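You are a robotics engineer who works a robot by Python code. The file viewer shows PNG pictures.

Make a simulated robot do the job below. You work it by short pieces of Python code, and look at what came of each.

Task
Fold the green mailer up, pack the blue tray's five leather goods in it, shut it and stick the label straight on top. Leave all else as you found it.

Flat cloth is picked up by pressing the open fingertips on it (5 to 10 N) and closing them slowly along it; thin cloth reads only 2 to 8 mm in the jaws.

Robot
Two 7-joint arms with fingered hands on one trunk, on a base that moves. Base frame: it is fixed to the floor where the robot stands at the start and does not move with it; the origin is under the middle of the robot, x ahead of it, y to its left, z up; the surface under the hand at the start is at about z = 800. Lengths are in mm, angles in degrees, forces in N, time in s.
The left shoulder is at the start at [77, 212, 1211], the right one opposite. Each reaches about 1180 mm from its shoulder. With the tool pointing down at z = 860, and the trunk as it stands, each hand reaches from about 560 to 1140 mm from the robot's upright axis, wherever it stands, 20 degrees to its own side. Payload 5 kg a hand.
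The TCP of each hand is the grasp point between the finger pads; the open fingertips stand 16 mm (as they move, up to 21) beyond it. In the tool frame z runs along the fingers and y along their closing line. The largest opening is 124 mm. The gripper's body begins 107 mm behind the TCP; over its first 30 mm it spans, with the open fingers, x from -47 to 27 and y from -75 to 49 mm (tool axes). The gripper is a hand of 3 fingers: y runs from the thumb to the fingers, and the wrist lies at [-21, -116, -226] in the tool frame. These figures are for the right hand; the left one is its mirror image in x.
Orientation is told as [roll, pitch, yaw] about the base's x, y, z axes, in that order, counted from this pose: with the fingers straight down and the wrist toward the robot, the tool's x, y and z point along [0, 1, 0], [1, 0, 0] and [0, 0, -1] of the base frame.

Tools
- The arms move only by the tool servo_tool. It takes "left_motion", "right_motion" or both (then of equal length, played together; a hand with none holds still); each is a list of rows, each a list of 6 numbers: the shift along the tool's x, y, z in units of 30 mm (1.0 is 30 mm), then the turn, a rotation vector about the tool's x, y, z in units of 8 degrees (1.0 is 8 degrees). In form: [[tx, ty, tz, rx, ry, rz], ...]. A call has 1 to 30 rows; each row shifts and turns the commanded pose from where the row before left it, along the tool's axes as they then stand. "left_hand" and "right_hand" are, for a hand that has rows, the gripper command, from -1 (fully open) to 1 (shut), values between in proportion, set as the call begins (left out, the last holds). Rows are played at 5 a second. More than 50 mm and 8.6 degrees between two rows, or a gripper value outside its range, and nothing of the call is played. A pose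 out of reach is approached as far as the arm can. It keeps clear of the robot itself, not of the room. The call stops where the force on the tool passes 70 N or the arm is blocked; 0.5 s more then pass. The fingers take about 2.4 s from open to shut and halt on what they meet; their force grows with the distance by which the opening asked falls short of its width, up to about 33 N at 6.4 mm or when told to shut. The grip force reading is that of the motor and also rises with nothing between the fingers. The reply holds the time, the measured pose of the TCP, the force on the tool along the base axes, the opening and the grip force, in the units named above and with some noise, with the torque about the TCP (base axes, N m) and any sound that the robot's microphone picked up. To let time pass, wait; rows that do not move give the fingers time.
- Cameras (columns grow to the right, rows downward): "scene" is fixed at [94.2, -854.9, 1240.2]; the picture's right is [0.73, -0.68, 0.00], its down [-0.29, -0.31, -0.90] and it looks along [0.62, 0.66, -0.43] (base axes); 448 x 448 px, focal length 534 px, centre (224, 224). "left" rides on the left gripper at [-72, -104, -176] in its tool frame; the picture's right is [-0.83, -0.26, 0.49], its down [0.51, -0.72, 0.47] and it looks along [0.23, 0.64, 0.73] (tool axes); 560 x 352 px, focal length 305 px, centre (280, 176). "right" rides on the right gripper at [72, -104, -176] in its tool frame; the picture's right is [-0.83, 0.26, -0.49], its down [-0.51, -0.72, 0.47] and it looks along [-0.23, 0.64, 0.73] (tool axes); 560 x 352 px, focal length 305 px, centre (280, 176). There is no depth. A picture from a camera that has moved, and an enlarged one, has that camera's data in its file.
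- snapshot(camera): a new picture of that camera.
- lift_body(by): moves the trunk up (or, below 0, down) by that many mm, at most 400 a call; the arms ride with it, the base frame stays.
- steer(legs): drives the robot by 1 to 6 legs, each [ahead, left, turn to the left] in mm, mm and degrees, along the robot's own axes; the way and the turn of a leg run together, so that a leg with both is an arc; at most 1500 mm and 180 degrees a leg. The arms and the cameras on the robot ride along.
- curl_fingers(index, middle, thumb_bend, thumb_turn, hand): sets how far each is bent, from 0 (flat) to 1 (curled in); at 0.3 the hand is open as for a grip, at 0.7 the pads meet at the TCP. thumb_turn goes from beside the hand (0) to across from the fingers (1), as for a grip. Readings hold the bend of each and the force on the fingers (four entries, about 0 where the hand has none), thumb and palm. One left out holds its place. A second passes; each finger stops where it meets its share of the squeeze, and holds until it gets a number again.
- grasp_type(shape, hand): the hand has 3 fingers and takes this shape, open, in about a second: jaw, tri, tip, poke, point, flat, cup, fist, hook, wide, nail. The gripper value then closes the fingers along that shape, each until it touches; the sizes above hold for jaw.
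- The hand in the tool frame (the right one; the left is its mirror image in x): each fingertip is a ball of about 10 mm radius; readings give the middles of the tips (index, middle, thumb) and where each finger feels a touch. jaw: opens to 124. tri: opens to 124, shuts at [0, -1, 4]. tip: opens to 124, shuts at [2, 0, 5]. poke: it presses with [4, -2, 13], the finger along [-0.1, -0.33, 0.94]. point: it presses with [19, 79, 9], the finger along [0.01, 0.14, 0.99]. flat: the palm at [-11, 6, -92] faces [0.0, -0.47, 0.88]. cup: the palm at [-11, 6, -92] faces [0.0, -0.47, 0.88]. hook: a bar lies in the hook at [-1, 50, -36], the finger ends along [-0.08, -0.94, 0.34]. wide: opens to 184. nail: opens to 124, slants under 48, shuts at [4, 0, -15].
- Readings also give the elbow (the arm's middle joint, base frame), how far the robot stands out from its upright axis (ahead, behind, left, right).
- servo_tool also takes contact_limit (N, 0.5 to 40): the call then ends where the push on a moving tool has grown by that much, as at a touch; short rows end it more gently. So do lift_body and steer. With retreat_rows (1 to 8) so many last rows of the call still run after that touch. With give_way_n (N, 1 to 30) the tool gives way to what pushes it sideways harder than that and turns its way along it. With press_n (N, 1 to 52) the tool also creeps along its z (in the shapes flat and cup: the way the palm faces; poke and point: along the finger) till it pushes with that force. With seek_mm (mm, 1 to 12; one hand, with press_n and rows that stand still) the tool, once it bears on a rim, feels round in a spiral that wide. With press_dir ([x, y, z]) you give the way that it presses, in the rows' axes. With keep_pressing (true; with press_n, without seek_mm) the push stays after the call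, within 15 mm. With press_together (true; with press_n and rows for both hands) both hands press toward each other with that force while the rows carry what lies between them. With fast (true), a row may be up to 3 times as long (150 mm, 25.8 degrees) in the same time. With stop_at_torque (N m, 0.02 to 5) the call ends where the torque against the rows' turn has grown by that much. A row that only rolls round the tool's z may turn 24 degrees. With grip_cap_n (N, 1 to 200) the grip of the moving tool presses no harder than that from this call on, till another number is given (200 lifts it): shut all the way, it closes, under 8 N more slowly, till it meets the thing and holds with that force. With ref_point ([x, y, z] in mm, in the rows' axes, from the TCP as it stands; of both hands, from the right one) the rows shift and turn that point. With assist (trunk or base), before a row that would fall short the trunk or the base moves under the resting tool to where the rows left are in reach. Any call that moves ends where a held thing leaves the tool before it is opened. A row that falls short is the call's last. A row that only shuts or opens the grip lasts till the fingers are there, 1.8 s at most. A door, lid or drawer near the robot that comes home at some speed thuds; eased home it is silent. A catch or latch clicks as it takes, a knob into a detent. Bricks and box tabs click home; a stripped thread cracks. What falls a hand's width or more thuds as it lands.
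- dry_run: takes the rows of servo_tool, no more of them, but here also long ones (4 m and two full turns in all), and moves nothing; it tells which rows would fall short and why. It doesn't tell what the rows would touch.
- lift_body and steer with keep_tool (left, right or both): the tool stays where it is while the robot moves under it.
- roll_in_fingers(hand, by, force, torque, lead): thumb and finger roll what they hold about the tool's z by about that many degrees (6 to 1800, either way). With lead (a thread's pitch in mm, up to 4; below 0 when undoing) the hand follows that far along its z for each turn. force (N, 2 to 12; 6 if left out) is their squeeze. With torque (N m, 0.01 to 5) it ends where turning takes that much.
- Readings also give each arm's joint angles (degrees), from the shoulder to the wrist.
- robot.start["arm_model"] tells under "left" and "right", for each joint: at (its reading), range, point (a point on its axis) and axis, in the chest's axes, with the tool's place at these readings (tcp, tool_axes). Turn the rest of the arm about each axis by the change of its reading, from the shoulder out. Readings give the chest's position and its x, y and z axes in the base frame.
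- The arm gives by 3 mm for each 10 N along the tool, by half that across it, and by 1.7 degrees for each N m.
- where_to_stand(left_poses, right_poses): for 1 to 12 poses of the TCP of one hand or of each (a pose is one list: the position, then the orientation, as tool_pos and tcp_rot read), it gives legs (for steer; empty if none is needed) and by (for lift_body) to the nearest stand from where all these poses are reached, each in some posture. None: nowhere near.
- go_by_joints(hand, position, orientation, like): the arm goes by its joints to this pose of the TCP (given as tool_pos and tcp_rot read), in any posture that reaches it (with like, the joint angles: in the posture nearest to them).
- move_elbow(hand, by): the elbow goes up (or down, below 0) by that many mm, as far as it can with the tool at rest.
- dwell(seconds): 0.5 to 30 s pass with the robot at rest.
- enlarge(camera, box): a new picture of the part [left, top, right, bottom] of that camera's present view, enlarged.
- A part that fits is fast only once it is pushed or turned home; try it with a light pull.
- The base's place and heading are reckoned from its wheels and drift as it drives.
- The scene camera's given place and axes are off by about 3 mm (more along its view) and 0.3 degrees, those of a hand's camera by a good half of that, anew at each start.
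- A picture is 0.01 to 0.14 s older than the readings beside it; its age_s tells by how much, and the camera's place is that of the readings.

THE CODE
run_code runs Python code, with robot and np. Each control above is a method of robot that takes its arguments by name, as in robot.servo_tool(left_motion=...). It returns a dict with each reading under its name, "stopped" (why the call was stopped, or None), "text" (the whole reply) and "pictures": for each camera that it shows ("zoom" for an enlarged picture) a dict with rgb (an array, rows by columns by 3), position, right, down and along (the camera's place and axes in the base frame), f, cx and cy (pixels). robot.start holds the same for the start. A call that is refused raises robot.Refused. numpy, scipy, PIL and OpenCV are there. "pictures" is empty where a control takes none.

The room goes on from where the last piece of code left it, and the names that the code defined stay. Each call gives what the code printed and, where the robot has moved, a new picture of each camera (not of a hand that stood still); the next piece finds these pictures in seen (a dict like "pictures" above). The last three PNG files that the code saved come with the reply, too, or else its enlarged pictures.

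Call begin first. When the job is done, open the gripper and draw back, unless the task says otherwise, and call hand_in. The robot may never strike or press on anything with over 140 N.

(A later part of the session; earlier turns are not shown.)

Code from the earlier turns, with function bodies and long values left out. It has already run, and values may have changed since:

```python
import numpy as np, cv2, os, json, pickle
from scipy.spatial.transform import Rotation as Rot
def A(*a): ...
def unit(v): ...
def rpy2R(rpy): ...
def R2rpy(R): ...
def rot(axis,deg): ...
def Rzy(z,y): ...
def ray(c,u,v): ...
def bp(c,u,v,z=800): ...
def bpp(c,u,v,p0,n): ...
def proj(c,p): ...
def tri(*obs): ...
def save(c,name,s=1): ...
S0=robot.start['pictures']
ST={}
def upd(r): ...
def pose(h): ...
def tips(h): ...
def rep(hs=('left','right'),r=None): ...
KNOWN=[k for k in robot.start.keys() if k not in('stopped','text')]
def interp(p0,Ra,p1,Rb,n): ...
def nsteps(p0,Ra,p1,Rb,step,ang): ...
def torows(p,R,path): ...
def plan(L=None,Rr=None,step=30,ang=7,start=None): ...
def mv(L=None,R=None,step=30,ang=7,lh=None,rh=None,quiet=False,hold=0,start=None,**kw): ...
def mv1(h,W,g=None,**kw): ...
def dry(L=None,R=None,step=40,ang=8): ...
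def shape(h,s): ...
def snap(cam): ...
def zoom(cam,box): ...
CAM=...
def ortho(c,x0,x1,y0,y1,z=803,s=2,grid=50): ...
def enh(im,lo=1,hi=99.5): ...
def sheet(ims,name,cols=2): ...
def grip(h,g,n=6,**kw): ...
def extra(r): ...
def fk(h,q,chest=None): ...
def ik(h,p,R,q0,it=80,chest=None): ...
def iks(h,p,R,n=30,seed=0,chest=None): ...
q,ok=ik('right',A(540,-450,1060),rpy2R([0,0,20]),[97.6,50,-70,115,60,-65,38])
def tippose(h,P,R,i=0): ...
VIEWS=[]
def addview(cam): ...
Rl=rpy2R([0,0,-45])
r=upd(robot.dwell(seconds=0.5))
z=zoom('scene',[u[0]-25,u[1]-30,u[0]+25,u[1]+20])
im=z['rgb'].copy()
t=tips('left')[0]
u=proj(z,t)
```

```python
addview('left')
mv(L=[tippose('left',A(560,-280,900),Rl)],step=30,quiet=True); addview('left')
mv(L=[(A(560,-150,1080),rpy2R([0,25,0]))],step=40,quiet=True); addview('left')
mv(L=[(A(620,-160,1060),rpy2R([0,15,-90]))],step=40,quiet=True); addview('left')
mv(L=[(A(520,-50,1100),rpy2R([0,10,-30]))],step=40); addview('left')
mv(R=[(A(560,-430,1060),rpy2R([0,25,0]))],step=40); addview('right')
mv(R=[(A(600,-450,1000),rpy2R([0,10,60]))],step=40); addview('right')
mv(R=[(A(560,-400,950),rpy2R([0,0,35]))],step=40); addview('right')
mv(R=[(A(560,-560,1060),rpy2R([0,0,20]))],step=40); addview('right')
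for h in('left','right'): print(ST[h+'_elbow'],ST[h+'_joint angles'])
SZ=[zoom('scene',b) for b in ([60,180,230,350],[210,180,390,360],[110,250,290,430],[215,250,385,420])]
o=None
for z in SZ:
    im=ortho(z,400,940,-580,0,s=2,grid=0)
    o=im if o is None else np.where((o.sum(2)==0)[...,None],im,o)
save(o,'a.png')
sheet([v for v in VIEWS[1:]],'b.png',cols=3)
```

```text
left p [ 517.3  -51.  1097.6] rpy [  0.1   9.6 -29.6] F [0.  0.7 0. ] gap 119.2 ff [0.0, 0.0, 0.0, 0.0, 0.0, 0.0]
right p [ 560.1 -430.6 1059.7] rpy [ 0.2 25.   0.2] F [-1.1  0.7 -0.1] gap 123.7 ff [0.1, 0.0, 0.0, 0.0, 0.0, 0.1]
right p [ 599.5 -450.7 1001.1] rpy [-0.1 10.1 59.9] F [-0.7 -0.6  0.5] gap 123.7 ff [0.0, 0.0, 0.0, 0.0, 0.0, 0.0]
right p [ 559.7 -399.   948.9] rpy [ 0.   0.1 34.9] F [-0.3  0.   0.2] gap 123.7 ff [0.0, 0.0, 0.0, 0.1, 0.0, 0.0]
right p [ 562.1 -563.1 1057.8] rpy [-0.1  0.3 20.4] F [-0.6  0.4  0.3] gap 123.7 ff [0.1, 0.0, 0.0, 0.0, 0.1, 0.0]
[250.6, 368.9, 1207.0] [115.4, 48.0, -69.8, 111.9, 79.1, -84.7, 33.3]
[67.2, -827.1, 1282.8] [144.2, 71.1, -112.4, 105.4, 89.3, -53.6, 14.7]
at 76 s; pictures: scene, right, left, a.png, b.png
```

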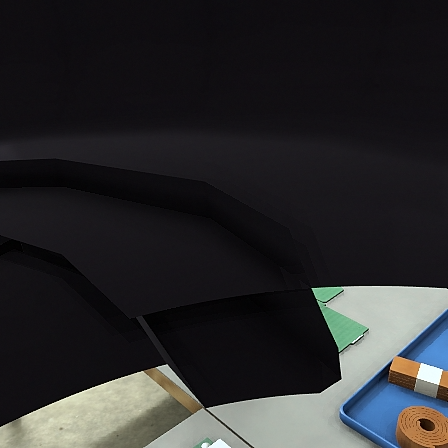

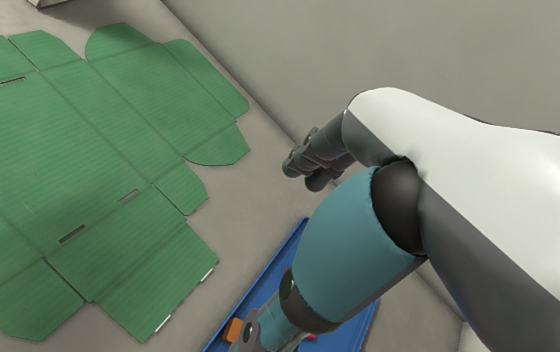

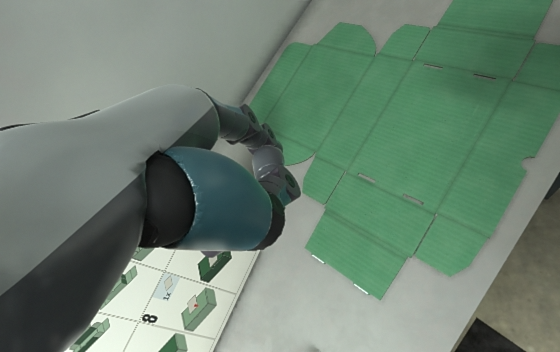

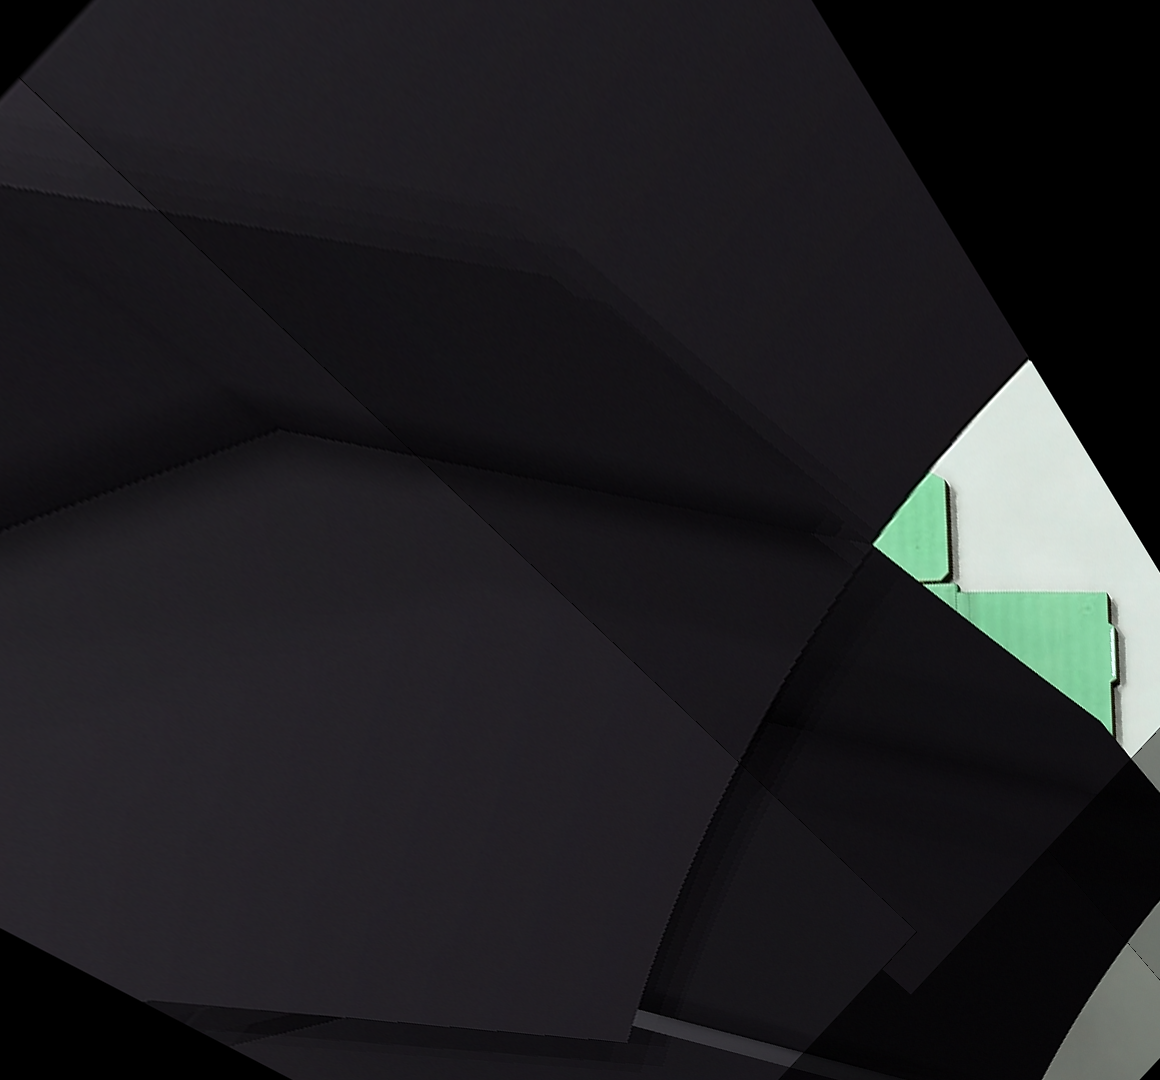

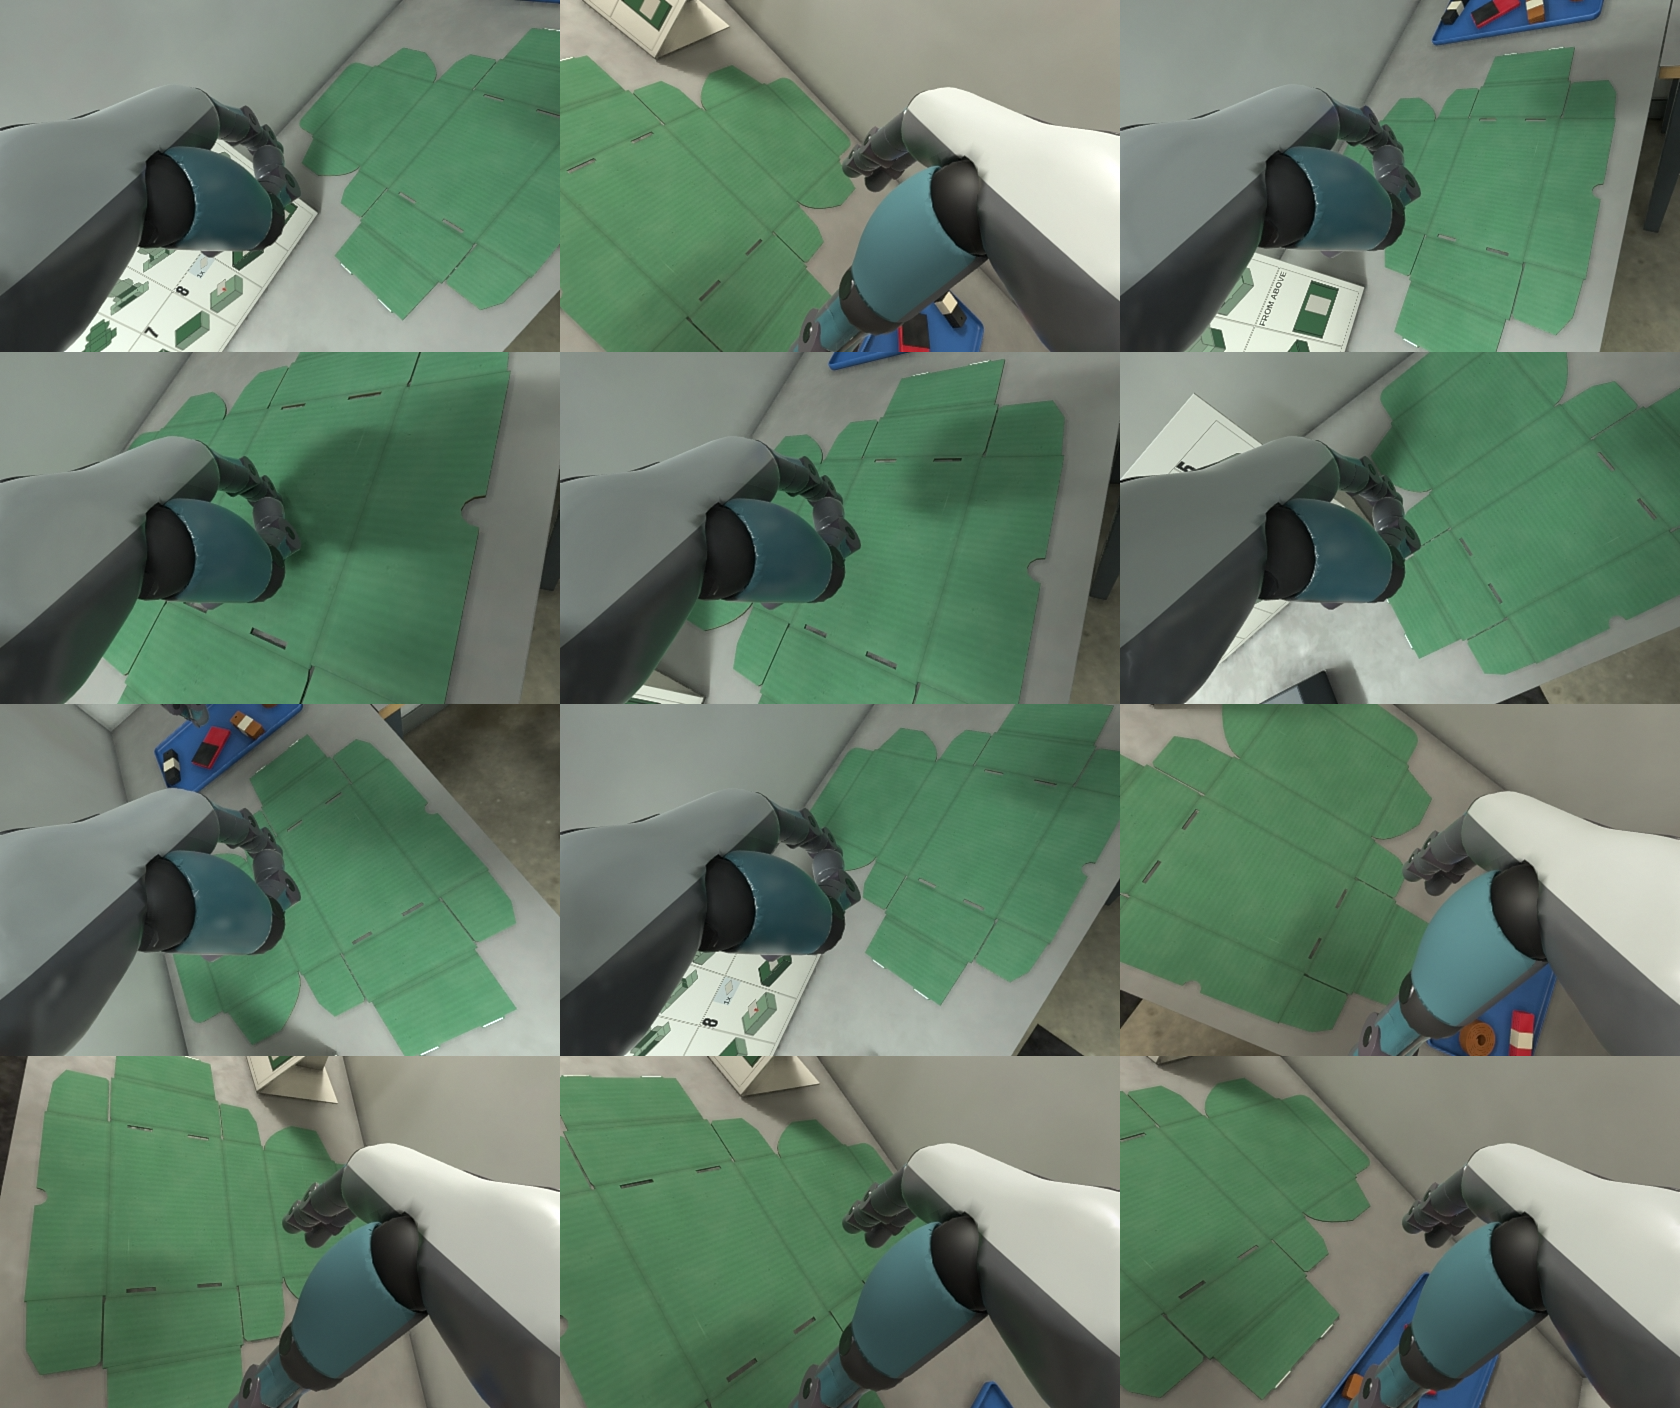

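```python
def elb(h,by):
    r=upd(robot.move_elbow(hand=h,by=by)); print('elbow',ST[h+'_elbow'],ST[h+'_joint angles']); return r
elb('right',250)
SZ=[zoom('scene',b) for b in ([60,180,230,350],[210,180,390,360],[110,250,290,430],[215,250,385,420])]
o=None
for z in SZ:
    im=ortho(z,400,940,-580,0,s=2,grid=0); zz=dict(z); zz['rgb']=np.full_like(z['rgb'],255); m=cv2.erode(ortho(zz,400,940,-580,0,s=2,grid=0)[...,0],np.ones((9,9)))>250
    im=enh(im,0,99.9) if False else im
    o=im*m[...,None] if o is None else np.where(((o.sum(2)==0)&m)[...,None],im,o)
save(enh(o),'a.png')
```

```text
elbow [65.7, -804.4, 1369.0] [168.9, 63.5, -144.7, 105.3, 99.2, -41.2, 13.3]
at 78 s; pictures: scene, a.png
```

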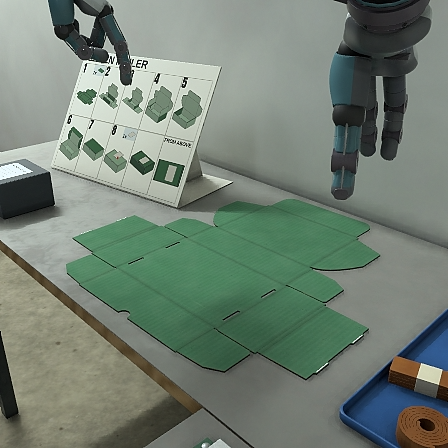

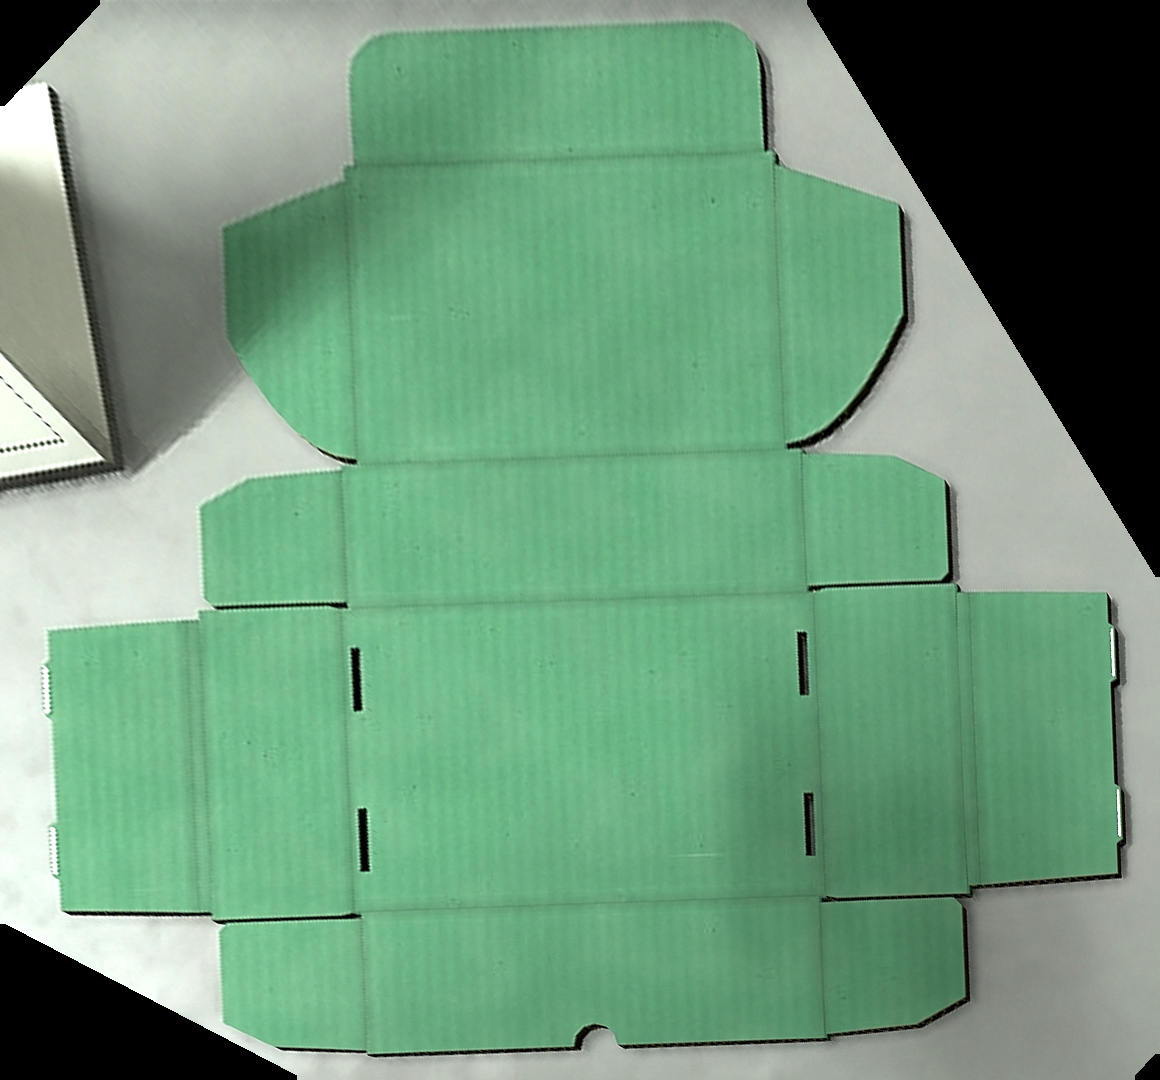

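```python
from scipy.optimize import least_squares
from scipy.ndimage import map_coordinates, gaussian_filter
def px2b(u,v):
    p=A(940-v/2,-u/2)-A(563.75,-293); a=np.radians(1.95)
    return A(np.cos(a)*p[0]+np.sin(a)*p[1],-np.sin(a)*p[0]+np.cos(a)*p[1])
pairs=dict(fw=((368,1053),(826,1038)),fe0=((366,1049),(828,1033)),fe1=((281,1047),(918,1023)),fe2=((224,1022),(966,997)),fe3=((219,930),(962,905)),
 si0=((211,913),(971,886)),si1=((62,911),(1117,874)),si2=((48,632),(1107,593)),si3=((199,620),(958,592)),
 be3=((205,597),(947,573)),be2=((200,507),(945,480)),be1=((248,480),(893,456)),be0=((342,470),(805,452)),
 d1=((225,340),(903,316)),d2=((223,227),(899,204)),d3=((343,181),(778,165)),t0=((353,165),(764,150)),t1=((349,65),(759,50)),t2=((380,34),(725,21)),
 baseb=((348,607),(813,592)),basef=((359,913),(824,898)),lidh=((357,463),(787,448)),lidf=((346,166),(774,151)),fwcr=((361,915),(821,899)),bwcr=((343,470),(802,452)),
 so=((204,760),(963,735)),so2=((190,760),(976,735)),slot0=((355,648),(802,632)),slot1=((357,711),(804,695)))
V={}
for k,(l,r_) in pairs.items():
    a,b=px2b(*l),px2b(*r_); V[k]=A((a[0]+b[0])/2,(a[1]-b[1])/2); print(k,a,b,V[k])
```

```text
fw [-146.5  114. ] [-146.8 -115.1] [-146.6  114.6]
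fe0 [-144.4  115. ] [-144.3 -116.2] [-144.4  115.6]
fe1 [-142.   157.4] [-140.8 -161.3] [-141.4  159.4]
fe2 [-128.5  185.5] [-128.6 -185.7] [-128.6  185.6]
fe3 [-82.5 186.4] [ -82.6 -185.3] [-82.5 185.9]
si0 [-73.8 190.1] [ -73.3 -190.1] [-73.5 190.1]
si1 [-70.3 264.5] [ -69.7 -263.3] [-70.  263.9]
si2 [ 69.4 266.8] [  70.8 -263.1] [ 70.1 264.9]
si3 [ 72.8 191.1] [  73.9 -188.6] [ 73.3 189.9]
be3 [ 84.2 187.7] [  83.6 -183.4] [ 83.9 185.6]
be2 [129.2 188.7] [ 130.1 -184. ] [129.7 186.4]
be1 [141.9 164.3] [ 142.9 -158.5] [142.4 161.4]
be0 [145.3 117.1] [ 146.4 -114.5] [145.9 115.8]
d1 [212.3 173.4] [ 212.7 -165.8] [212.5 169.6]
d2 [268.8 172.5] [ 268.8 -165.7] [268.8 169.1]
d3 [289.7 111.7] [ 290.3 -105.9] [290.  108.8]
t0 [297.5 106.4] [298.  -99.2] [297.8 102.8]
t1 [347.6 106.7] [348.1 -98.4] [347.8 102.6]
t2 [362.5  90.7] [363.2 -81.9] [362.9  86.3]
baseb [ 76.8 116.5] [  76.3 -116.2] [ 76.5 116.3]
basef [-76.3 116.2] [ -76.8 -116.5] [-76.5 116.3]
lidh [148.6 109.5] [ 148.7 -105.6] [148.7 107.6]
lidf [297.2 110. ] [ 297.4 -104.2] [297.3 107.1]
fwcr [-77.4 115.2] [ -77.2 -114.9] [-77.3 115.1]
bwcr [145.3 116.6] [ 146.5 -113.1] [145.9 114.8]
so [  2.8 191. ] [   2.3 -188.7] [  2.5 189.9]
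so2 [  3. 198.] [   2.1 -195.2] [  2.5 196.6]
slot0 [ 56.1 113.7] [  56.5 -110. ] [ 56.3 111.8]
slot1 [ 24.6 113.7] [  25.  -109.9] [ 24.8 111.8]
at 78 s; pictures: none, as the robot has not moved
```

```python
EDG=[(A(-146.6,20),V['fw']),(V['fe0'],V['fe1']),(V['fe1'],V['fe2']),(V['fe2'],V['fe3']),(V['si0'],V['si1']),(A(-20,264.3),A(20,264.3)),(V['si2'],V['si3']),(V['be3'],V['be2']),(V['be2'],V['be1']),(V['be1'],V['be0']),(V['d1'],V['d2']),(V['d2'],V['d3']),(V['t0'],V['t1']),(V['t2'],A(362.9,0))]
PTS=[]
for i,(a,b) in enumerate(EDG):
    d=unit(b-a); n=A(-d[1],d[0]); L=np.linalg.norm(b-a)
    for t in np.arange(5,L-4,5):
        for s in(1,-1): PTS.append((i,(a+d*t)*A(1,s),n*A(1,s)))
PI=np.array([p[0] for p in PTS]); PP=np.array([p[1] for p in PTS]); PN=np.array([p[2] for p in PTS])
def corr(c,k,Rt=None):
    c=dict(c); 
    if Rt is None: Rt=np.eye(3)
    Q=Rot.from_rotvec(Rt@np.radians(k[3:6])).as_matrix()
    c['position']=c['position']+Rt@k[:3]
    for a in('right','down','along'): c[a]=Q@c[a]
    return c
ALL=[v for v in VIEWS if v['cam']!='scene']+[dict(z,cam='scene') for z in SZ]
def camk(v,x):
    i={'left':0,'right':6,'scene':12}[v['cam']]
    return corr(v,x[i:i+6],v['tp'][1] if v['cam']!='scene' else None)
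def wpts(x):
    a=np.radians(x[20]); M=np.array([[np.cos(a),-np.sin(a)],[np.sin(a),np.cos(a)]])
    P=(PP+PN*x[22:22+len(EDG)][PI][:,None])@M.T+x[18:20]; N=PN@M.T
    return np.c_[P,np.full(len(P),x[21])],np.c_[N,np.zeros(len(P))]
x=np.zeros(22+len(EDG)); x[18:22]=[561,-293,1.95,803]
GI=[]
for v in ALL:
    f=v['rgb'].astype(float); GI.append((gaussian_filter(f[...,1]-f[...,0],0.7),gaussian_filter(f[...,1]-f[...,2],0.7),gaussian_filter(f.mean(2),0.7)))
for it,rng in enumerate([9,5,3]):
    obs=[]
    P,N=wpts(x)
    for j,v in enumerate(ALL):
        c=camk(v,x); ts=np.arange(-rng,rng+.01,0.25)
        uv=proj(c,P[:,None,:]+N[:,None,:]*ts[None,:,None]); H,W=v['rgb'].shape[:2]
        ok=(uv[...,0].min(1)>4)&(uv[...,0].max(1)<W-4)&(uv[...,1].min(1)>4)&(uv[...,1].max(1)<H-4)
        g=map_coordinates(GI[j][0],[uv[...,1]-.5,uv[...,0]-.5],order=1); gb=map_coordinates(GI[j][1],[uv[...,1]-.5,uv[...,0]-.5],order=1); br=map_coordinates(GI[j][2],[uv[...,1]-.5,uv[...,0]-.5],order=1)
        for i in np.where(ok)[0]:
            gi,go=g[i,:3].mean(),g[i,-3:].mean()
            if gi<25 or go>12 or gb[i,:3].mean()<12 or br[i,-3:].mean()<75: continue
            h=(gi+go)/2; k=np.where(g[i]<h)[0][0]
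            if k==0: continue
            fr=(g[i,k-1]-h)/(g[i,k-1]-g[i,k]); obs.append((j,i,*(uv[i,k-1]*(1-fr)+uv[i,k]*fr)))
    obs=np.array(obs); 
    def res(x):
        P,N=wpts(x); out=[]
        for j,v in enumerate(ALL):
            o=obs[obs[:,0]==j]; c=camk(v,x); i=o[:,1].astype(int)
            d=c['along']+np.outer((o[:,2]-c['cx'])/c['f'],c['right'])+np.outer((o[:,3]-c['cy'])/c['f'],c['down'])
            q=c['position']+d*((x[21]-c['position'][2])/d[:,2])[:,None]
            out.append(((q-P[i])*N[i]).sum(1)/3)
        sg=np.r_[[1.7]*3,[.17]*3,[1.7]*3,[.17]*3,[3.5]*3,[.3]*3]
        return np.r_[np.concatenate(out),x[:18]/sg,(x[21]-803)/0.5,x[22:]/3]
    s=least_squares(res,x,loss='soft_l1',f_scale=1); x=s.x
    print(len(obs),np.std(s.fun[:len(obs)])*3)
np.set_printoptions(precision=2)
print(x[:6],x[6:12],x[12:18],x[18:22],x[22:])
k=0
for j,v in enumerate(ALL):
    n=(obs[:,0]==j).sum(); print(v['cam'],n,round(np.std(s.fun[k:k+n])*3,2),end='; '); k+=n
np.set_printoptions(precision=1)
KC={'left':x[:6].copy(),'right':x[6:12].copy(),'scene':x[12:18].copy()}
```

```text
2119 0.7033862950052877
2079 0.5930984364674691
1532 0.3664699624304772
[ 0.48 -0.64  0.63  0.05 -0.02  0.22] [-0.03  2.22  0.75 -0.03  0.09 -0.01] [-4.7  -1.14  1.14  0.07  0.27 -0.19] [ 558.77 -292.8     1.77  802.37] [-1.06 -0.92 -0.15  0.73 -1.34  0.79  0.42  0.27 -0.21 -0.47 -0.11 -1.24 -0.17 -2.47]
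left 82 0.21; right 124 0.39; left 105 0.21; left 51 0.43; left 86 0.26; left 107 0.2; left 155 0.31; left 129 0.18; right 142 0.5; right 150 0.21; right 58 0.42; right 103 0.64; scene 106 0.19; scene 89 0.23; scene 17 0.06; scene 28 0.2;
at 78 s; pictures: none, as the robot has not moved
```

```python
lib5=r'''
def fixcam(c,cam):
    c=corr(c,KC[cam],pose(cam)[1] if cam!='scene' else None); c['cam']=cam; return c
def snap(cam): return fixcam(robot.snapshot(camera=cam)['pictures'][cam],cam)
def zoom(cam,box): return fixcam(robot.enlarge(camera=cam,box=[int(round(b)) for b in box])['pictures']['zoom'],cam)
def camnow(cam):
    if cam=='scene': return fixcam(S0['scene'],'scene')
    p,R=pose(cam); k=CAM[cam]
    return fixcam(dict(position=p+R@k['p'],right=R@k['r'],down=R@k['d'],along=R@k['a'],f=S0[cam]['f'],cx=280.,cy=176.),cam)
def zat(cam,P,mm=60):
    c=camnow(cam); u=proj(c,P); w=(np.array(P)-c['position'])@c['along']; s=max(8,mm*c['f']/w)
    W,H=(448,448) if cam=='scene' else (560,352); sx=min(s*W/H,W/2); sy=min(s,H/2)
    x0=np.clip(u[0]-sx,0,W-2*sx); y0=np.clip(u[1]-sy,0,H-2*sy)
    return zoom(cam,[x0,y0,x0+2*sx,y0+2*sy])
# panels: name:(parent, hinge point(u,v), outward dir(u,v), polygon)
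PAN={'base':(None,None,None,[(-76,-117),(-76,117),(76,117),(76,-117)]),
 'F':('base',(-76,0),(-1,0),[(-76,-114.5),(-146,-114.5),(-146,-11),(-136,0),(-146,11),(-146,114.5),(-76,114.5)]),
 'B':('base',(76,0),(1,0),[(76,-114.5),(148,-114.5),(148,114.5),(76,114.5)]),
 'L':('B',(148,0),(1,0),[(148,-106.5),(296,-106.5),(296,106.5),(148,106.5)]),
 'T':('L',(296,0),(1,0),[(296,-102.5),(347,-102.5),(360.5,-86),(360.5,86),(347,102.5),(296,102.5)])}
for s,n in((1,'l'),(-1,'r')):
    m=lambda P:[(a,b*s) for a,b in P]
    PAN['FE'+n]=('F',(0,114.5*s),(0,s),m([(-144,114.5),(-141,159),(-128.5,186),(-82,186),(-78.5,182),(-78.5,114.5)]))
    PAN['BE'+n]=('B',(0,114.5*s),(0,s),m([(145,114.5),(142,160),(129.5,186),(83,186),(79,182),(79,114.5)]))
    PAN['D'+n]=('L',(0,106.5*s),(0,s),m([(150,106.5),(153,119),(165,134),(185,151),(212,169),(268,169),(289,106.5)]))
    PAN['S'+n]=('base',(0,117*s),(0,s),m([(-76,117),(-76,189.5),(76,189.5),(76,117)]))
    PAN['M'+n]=('S'+n,(0,189.5*s),(0,s),m([(-73,189.5),(-73,196.5),(73,196.5),(73,189.5)]))
    PAN['I'+n]=('M'+n,(0,196.5*s),(0,s),m([(-73,196.5),(-70,263.7),(-55,263.7),(-54,267),(-27,267),(-26,263.7),(26,263.7),(27,267),(54,267),(55,263.7),(70,263.7),(73,196.5)]))
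ZM=801.3
BX=dict(x=558.8,y=-292.8,yaw=1.77,**{k:0. for k in PAN if k!='base'})
def frame(n,b=None):
    b=b or BX
    if n=='base': return rot([0,0,1],b['yaw']),A(b['x'],b['y'],b.get('z',ZM))
    par,h,o,_=PAN[n]; R,t=frame(par,b); h=A(*h,0); Q=rot(np.cross(A(*o,0),A(0,0,1)),b[n])
    return R@Q,t+R@(h-Q@h)
def pw(n,u,v,w=0,b=None,**ch):
    b=dict(b or BX,**ch); R,t=frame(n,b); return R@A(u,v,w)+t
def bw(u,v,z): 
    p=pw('base',u,v); p[2]=z; return p
def wb(P):
    R,t=frame('base'); q=(np.array(P)-t)@R; q[...,2]+=t[2]; return q
def bR(r,p,y): return rpy2R([r,p,y+BX['yaw']])
def over(c,b=None,col=(255,255,0),s=1,names=None):
    im=cv2.resize(c['rgb'],None,fx=s,fy=s,interpolation=cv2.INTER_CUBIC) if s!=1 else c['rgb'].copy()
    for n in names or PAN:
        P=np.array([pw(n,u,v,0,b) for u,v in PAN[n][3]])
        if ((P-c['position'])@c['along']).min()<10: continue
        cv2.polylines(im,[np.round((proj(c,P)*s-.5)*8).astype(np.int32)],True,col,1,cv2.LINE_AA,3)
    return im
def tippose(h,P,R,i=0):
    return (np.array(P,float)-R@np.array(ST[h+'_fingertips'][i]),R)
def press(h,n=6,rows=4,d=A(0,0,-1),keep=True,**kw):
    p,R=pose(h)
    r=upd(robot.servo_tool(**{h+'_motion':[[0.]*6]*rows},press_n=n,press_dir=[float(a) for a in R.T@d],keep_pressing=keep,**kw)); extra(r); rep(h); return r
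def curl(h,**kw):
    r=upd(robot.curl_fingers(hand=h,**kw)); extra(r); print(h,'bend',ST[h+'_bend'],'tips',ST[h+'_fingertips']); return r
'''
open('/workdir/lib5.py','w').write(lib5); exec(lib5)
shape('right','nail'); grip('right',0.3,n=8); print(ST['right_fingertips'],ST['right_bend'])
Rl=bR(0,0,-50)
WL=[tippose('left',bw(108,30,950),Rl),tippose('left',bw(108,30,818),Rl)]
Rr=bR(0,-10,90)
WR=[tippose('right',bw(108,-205,950),Rr,2),tippose('right',bw(108,-205,830),Rr,2)]
dry(L=WL,R=WR)
```

```text
>> left_mean force: [-0.03, 0.04, 0.07] | right_mean force: [0.08, -0.07, 0.18]
[[2.7, 31.1, -15.4], [-13.2, -3.9, -57.8], [2.6, -32.9, -16.5]] [0.67, 0.93, 0.47, 1.0]
every row is in reach
left fingertips at the last pose, as now bent (base frame): [[666.0, -259.0, 819.0], [632.0, -173.0, 888.0], [636.0, -231.0, 852.0]]
right fingertips at the last pose, as now bent (base frame): [[672.0, -429.0, 844.0], [688.0, -470.0, 879.0], [673.0, -492.0, 835.0]]
at 82 s; pictures: scene, right
```

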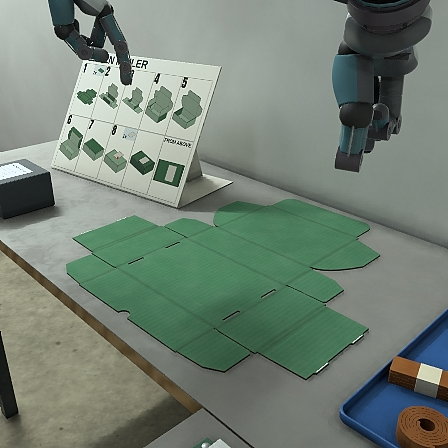

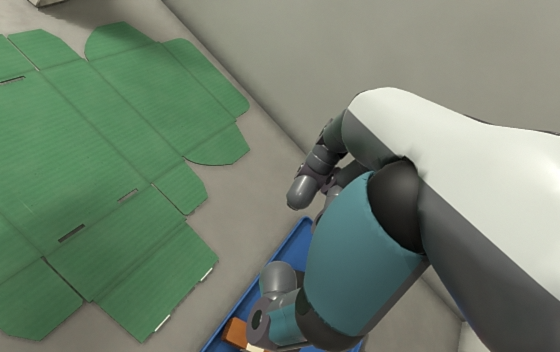

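```python
def go(L=None,R=None,step=40,ang=8,**kw):
    r=mv(L=L,R=R,step=step,ang=ang,quiet=True,**kw)
    if not r['stopped']:
        last=lambda W: None if W is None else (W if isinstance(W,tuple) else W[-1])
        kw.pop('lh',None); kw.pop('rh',None)
        r=mv(L=last(L),R=last(R),quiet=True,hold=1)
    rep(tuple(h for h,w in(('left',L),('right',R)) if w is not None)); return r
def go1(h,W,**kw): return go(L=W,**kw) if h=='left' else go(R=W,**kw)
go(L=WL,R=WR)
print(wb(tips('left')),wb(tips('right')))
for h in('left','right'): print(ST[h+'_elbow'],ST[h+'_joint angles'])
sheet([over(zat('scene',tips('right')[2],70)),over(zat('right',tips('right')[2],60))],'a.png')
```

```text
left p [ 628.9 -190.4  817.1] rpy [ -0.3   0.2 -48.5] F [ 0.6 -0.2  1. ] gap 119.2 ff [0.0, 0.1, 0.0, 0.0, 0.0, 0.0]
right p [ 675.5 -459.4  818. ] rpy [ -0.2 -10.1  91.6] F [ 0.1 -0.4 -0.1] gap 43.8 ff [0.0, 0.0, 0.0, 0.0, 0.0, 0.0]
[[108.6  28.2 816.5]
 [ 78.5 115.4 886.3]
 [ 79.3  57.9 850.2]] [[ 108.8 -142.2  838.6]
 [ 124.5 -184.1  874.3]
 [ 108.7 -205.4  828.5]]
[297.5, 259.5, 1053.1] [96.3, 32.3, -77.1, 90.6, 64.9, -53.9, 10.1]
[276.0, -671.9, 1135.4] [108.5, 40.2, -95.6, 52.9, 140.2, -71.9, -94.1]
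at 86 s; pictures: scene, right, left, a.png
```

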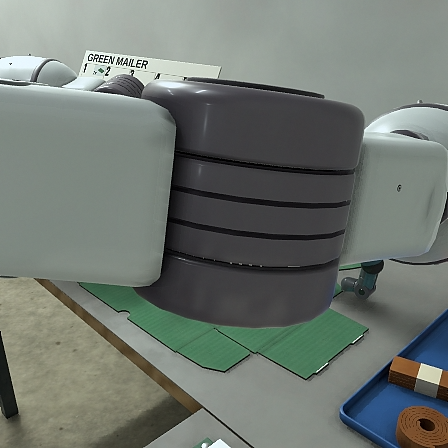

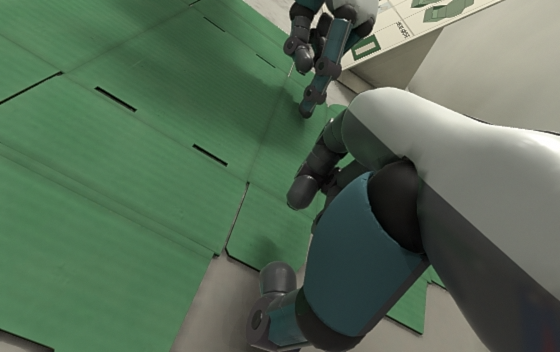

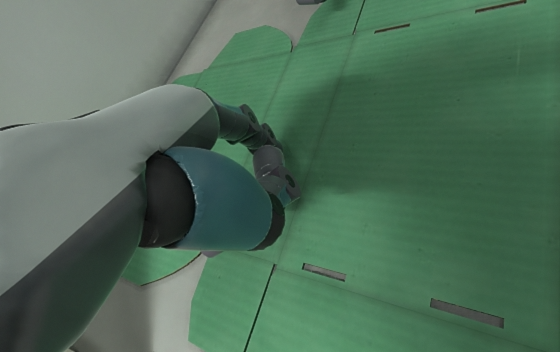

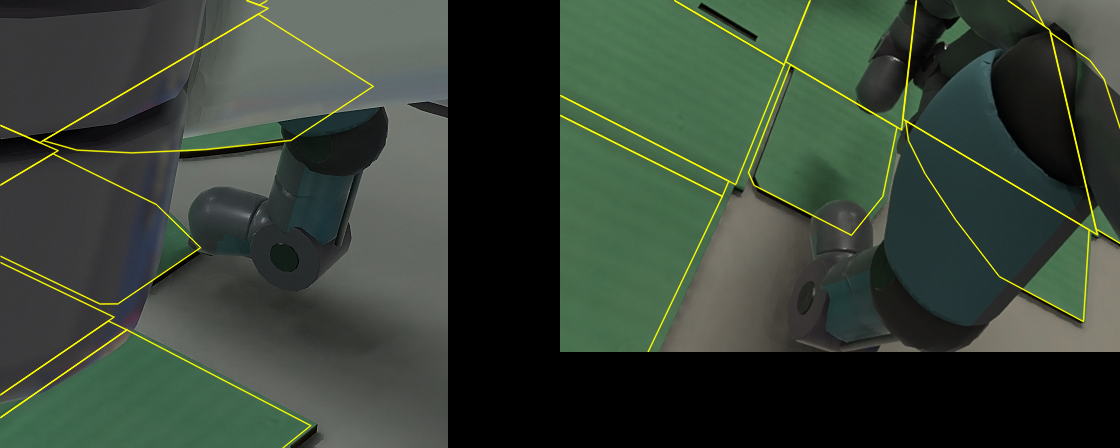

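```python
def rel(h,d,**kw):
    p,R=pose(h); return mv1(h,(p+np.array(d,float),R),**kw)
def bd(u,v,w=0): return rot([0,0,1],BX['yaw'])@A(u,v,w)
def info(h,i=None):
    t=wb(tips(h)); print(h,'tips(b)',t if i is None else t[i],'F',A(*ST[h+'_ft_force']),'ff',ST[h+'_finger forces'],'touch',ST.get(h+'_touch'))
_upd=upd
def upd(r):
    for h in('left','right'): ST.pop(h+'_touch',None)
    return _upd(r)
def extra(r):
    out=[l for l in r['text'].split('\n') if l.strip() and not any(l.startswith(k+':') for k in KNOWN) and 'joints allow' not in l and 'mean force' not in l and '_touch' not in l]
    if out: print('  >>',' | '.join(out))
rel('left',[0,0,-8],step=2,contact_limit=2)
press('left',8)
elb('right',250)
rel('right',[0,0,-22],step=2,contact_limit=2); info('right',2)
p,R=pose('right')
for i in range(8):
    r=rel('right',bd(0,2),step=1,quiet=True,press_n=2,press_dir=list(R.T@A(0,0,-1))); info('right',2)
    if ST['right_ft_force'][1]<-5: break
info('left',0)
sheet([zat('scene',tips('right')[2],30),zat('right',tips('right')[2],30)],'a.png')
```

```text
>> stopped in row 4 (left hand): the force on the tool changed by as much as was asked; the commanded pose now lies on the row's line, as far along as the tool got
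left p [ 627.2 -190.5  811.4] rpy [ -0.5  -0.1 -48.4] F [-0.1  1.2  2.1] gap 0.0 ff [1.8, 0.1, 0.1, 0.0, 0.0, 0.0]
STOPPED: stopped in row 4 (left hand): the force on the tool changed by as much as was asked; the commanded pose now lies on the row's line, as far along as the tool got
  >> left_still pressing with: 8
left p [ 627.2 -190.5  808.9] rpy [ -0.1  -0.8 -48.4] F [-0.4  2.   8.8] gap 0.0 ff [7.6, 0.1, 0.0, 0.0, 0.0, 0.0]
elbow [295.2, -655.9, 1188.9] [119.2, 37.5, -120.7, 53.1, 161.4, -67.2, -102.8]
  >> left_still pressing with: 8 | stopped in row 11 (right hand): the force on the tool changed by as much as was asked; the commanded pose now lies on the row's line, as far along as the tool got
right p [ 674.7 -458.9  800.5] rpy [-0.2 -9.9 91.5] F [-0.4  0.9  1.2] gap 42.8 ff [0.0, 0.0, 0.0, 0.0, 1.7, 0.0]
STOPPED: stopped in row 11 (right hand): the force on the tool changed by as much as was asked; the commanded pose now lies on the row's line, as far along as the tool got
right tips(b) [ 107.4 -204.   811.9] F [-0.4  0.9  1.2] ff [0.0, 0.0, 0.0, 0.0, 1.7, 0.0] touch [None, None, [2.4, -33.9, -5.6]]
  >> left_still pressing with: 8
right tips(b) [ 107.  -204.3  811.1] F [-1.1 -1.1  3.4] ff [0.0, 0.0, 0.0, 0.0, 3.1, 0.1] touch [None, None, [3.4, -35.9, -5.6]]
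  >> left_still pressing with: 8
right tips(b) [ 108.  -201.1  809.7] F [-0.2 -0.6  1.7] ff [0.0, 0.1, 0.0, 0.0, 1.0, 0.0] touch [None, None, [3.3, -34.9, -6.0]]
  >> left_still pressing with: 8
right tips(b) [ 108.  -199.5  810.8] F [-0.5 -0.5  2.5] ff [0.0, 0.0, 0.0, 0.0, 3.1, 0.1] touch [None, None, [2.3, -33.4, -6.1]]
  >> left_still pressing with: 8
right tips(b) [ 108.2 -196.3  809.7] F [-0.3 -0.6  2.2] ff [0.0, 0.0, 0.0, 0.0, 2.5, 0.0] touch [None, None, [1.6, -33.4, -6.6]]
  >> left_still pressing with: 8
right tips(b) [ 107.8 -196.3  811. ] F [ 0.8 -3.2  3.3] ff [0.1, 0.0, 0.1, 0.1, 5.5, 0.0] touch [None, None, [0.9, -29.7, -5.1]]
  >> left_still pressing with: 8
right tips(b) [ 108.1 -195.9  810.2] F [ 0.7 -5.6  1.8] ff [0.0, 0.1, 0.0, 0.0, 7.5, 0.1] touch [None, None, [-0.6, -28.1, -6.1]]
left tips(b) [108.   27.7 810.9] F [1.9 1.5 8.6] ff [8.5, 0.0, 0.0, 0.0, 0.0, 0.0] touch [[-19.5, 79.3, 8.2], None, None]
at 98 s; pictures: scene, right, left, a.png
```

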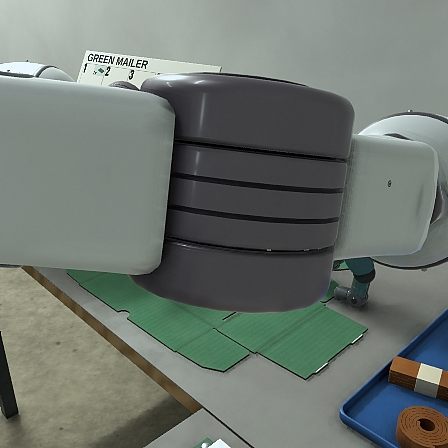

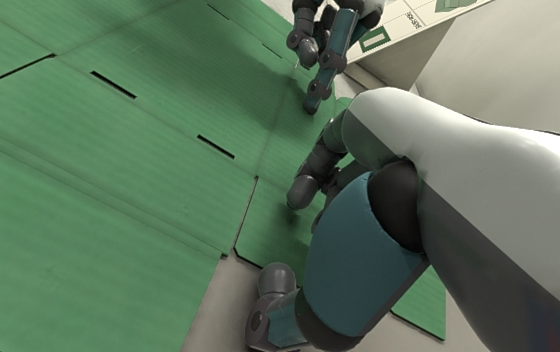

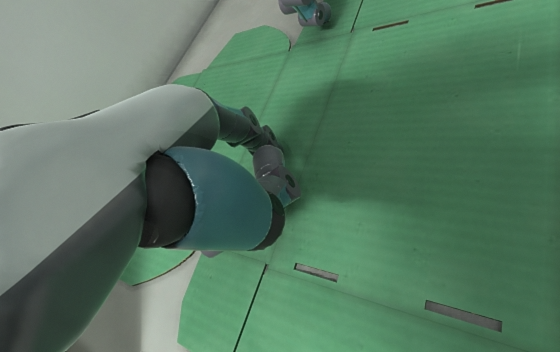

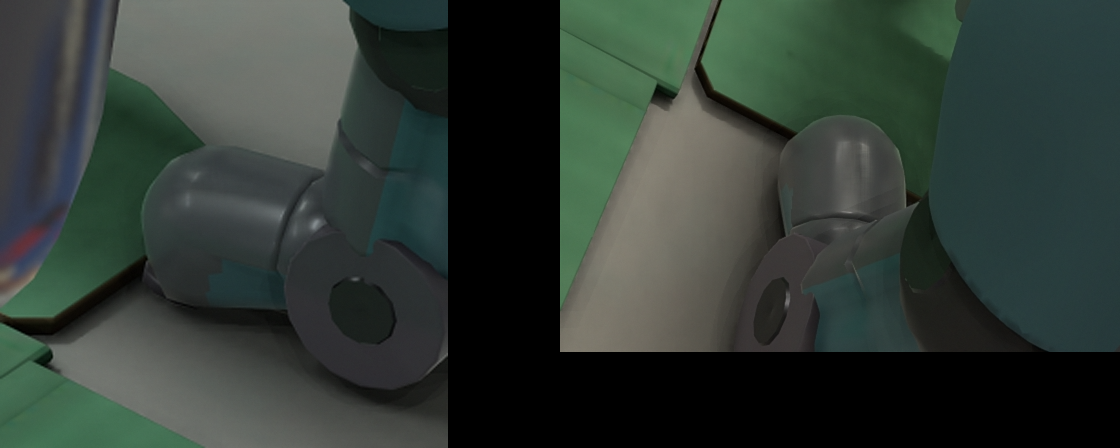

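```python
def mvc(h,ds,**kw):
    # relative base-frame shifts from the commanded pose
    p,R=pose(h); rows=[[float(a) for a in R.T@np.array(d,float)/30]+[0,0,0] for d in ds]
    r=upd(robot.servo_tool(**{h+'_motion':rows},**kw)); extra(r); return r
ims=[]
z0=0
for i in range(4):
    z1=z0+5; dv=np.sqrt(72**2-z0**2)-np.sqrt(72**2-z1**2); z0=z1
    mvc('right',[bd(0,dv/2,2.5)]*2); info('right',2)
    ims.append(zat('scene',tips('right')[2],35))
sheet(ims,'a.png')
```

```text
>> left_still pressing with: 8
right tips(b) [ 107.9 -194.6  813.6] F [ 1.2 -4.3 -0.6] ff [0.1, 0.0, 0.0, 0.0, 4.9, 0.0] touch [None, None, [-2.7, -24.8, -5.3]]
  >> left_still pressing with: 8
right tips(b) [ 108.9 -193.8  820.5] F [-1.3 -6.   0.4] ff [0.0, 0.0, 0.0, 0.0, 5.9, 0.0] touch [None, None, [-2.1, -24.8, -6.7]]
  >> left_still pressing with: 8
right tips(b) [ 108.2 -193.2  823.5] F [-0.1 -7.8  0.1] ff [0.1, 0.0, 0.0, 0.0, 6.8, 0.0] touch [None, None, [-3.2, -24.9, -6.5]]
  >> left_still pressing with: 8
right tips(b) [ 110.  -189.7  830.2] F [-0.8 -5.2  0.3] ff [0.0, 0.0, 0.1, 0.0, 5.1, 0.0] touch [None, None, [-1.7, -24.4, -6.4]]
at 101 s; pictures: scene, right, a.png
```

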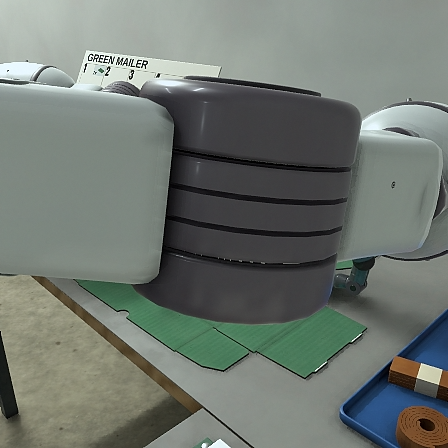

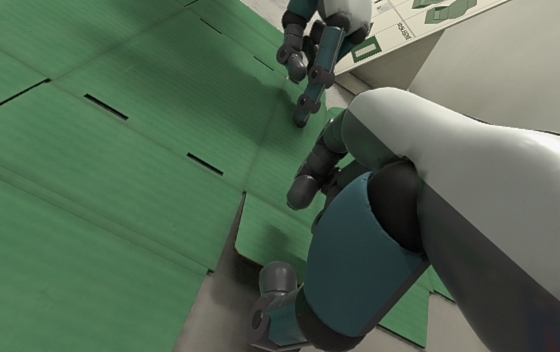

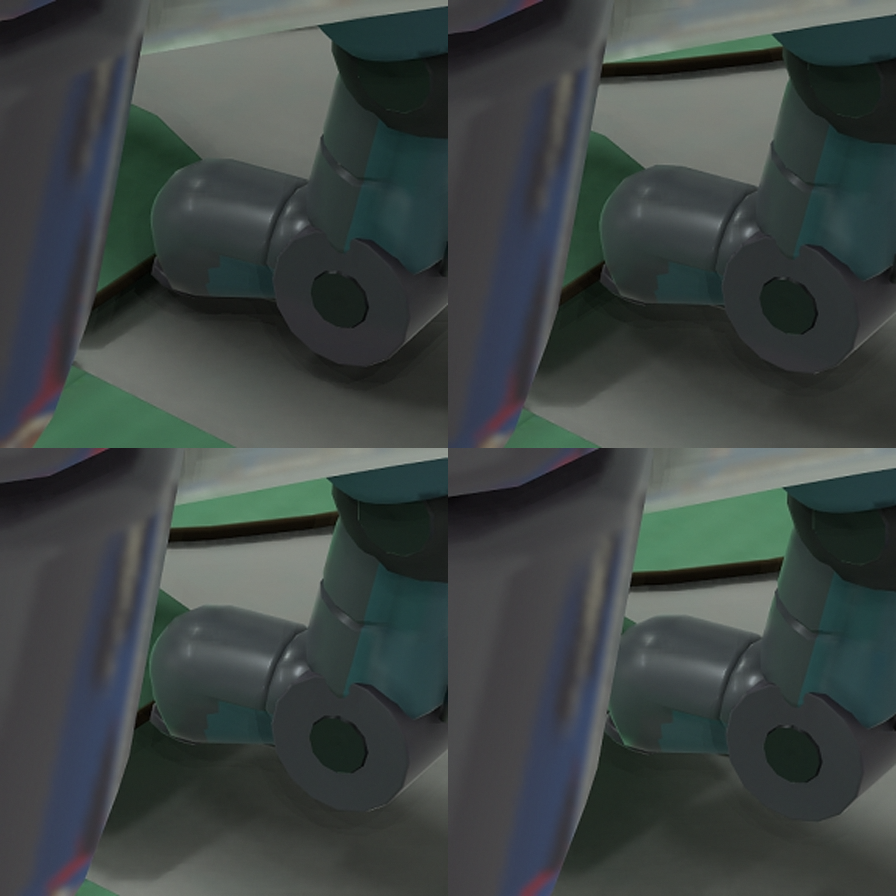

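```python
a0=np.radians(16)
for a1 in np.radians([22,28,34,40,46]):
    d=72*A(0,np.cos(a0)-np.cos(a1),np.sin(a1)-np.sin(a0)); a0=a1
    mvc('right',[bd(*d/2)]*2); info('right',2)
def fitshow(c,n,angs,s=1):
    im=cv2.resize(c['rgb'],None,fx=s,fy=s,interpolation=cv2.INTER_CUBIC)
    cols=[(255,255,0),(255,0,0),(0,255,255),(255,0,255),(255,255,255),(255,128,0)]
    for a,col in zip(angs,cols):
        b=dict(BX); b[n]=a
        P=np.array([pw(n,u,v,0,b) for u,v in PAN[n][3]])
        cv2.polylines(im,[np.round((proj(c,P)*s-.5)*8).astype(np.int32)],True,col,1,cv2.LINE_AA,3)
    return im
i1=fitshow(zat('right',bw(100,-150,830),60),'BEr',[15,30,45])
mvc('right',[bd(0,-5,0)]*6); info('right',2)
i2=fitshow(zat('right',bw(100,-150,830),60),'BEr',[15,30,45])
sheet([i1,i2],'a.png')
```

```text
>> left_still pressing with: 8
right tips(b) [ 109.  -187.3  839.3] F [ 0.8 -6.4  2.7] ff [0.0, 0.0, 0.0, 0.0, 6.5, 0.0] touch [None, None, [-4.1, -23.6, -5.5]]
  >> left_still pressing with: 8
right tips(b) [ 109.2 -183.4  843.4] F [ 1.1 -4.3  0.8] ff [0.0, 0.1, 0.0, 0.1, 4.6, 0.0] touch [None, None, [-2.9, -24.1, -6.1]]
  >> left_still pressing with: 8
right tips(b) [ 107.  -181.7  850.5] F [ 1.1 -3.   1.8] ff [0.0, 0.1, 0.0, 0.1, 2.9, 0.0] touch [None, None, [-2.0, -24.4, -6.3]]
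  >> left_still pressing with: 8
right tips(b) [ 107.9 -175.5  856.3] F [-0.5  0.4 -0.8] ff [0.0, 0.1, 0.1, 0.1, 0.0, 0.0] touch None
  >> left_still pressing with: 8
right tips(b) [ 109.5 -169.6  861.2] F [-0.1  0.6 -0.1] ff [0.1, 0.1, 0.0, 0.0, 0.1, 0.0] touch None
  >> left_still pressing with: 8
right tips(b) [ 108.1 -201.3  862.2] F [ 0.  -0.4  0.1] ff [0.0, 0.1, 0.0, 0.1, 0.1, 0.1] touch None
at 108 s; pictures: scene, right, a.png
```

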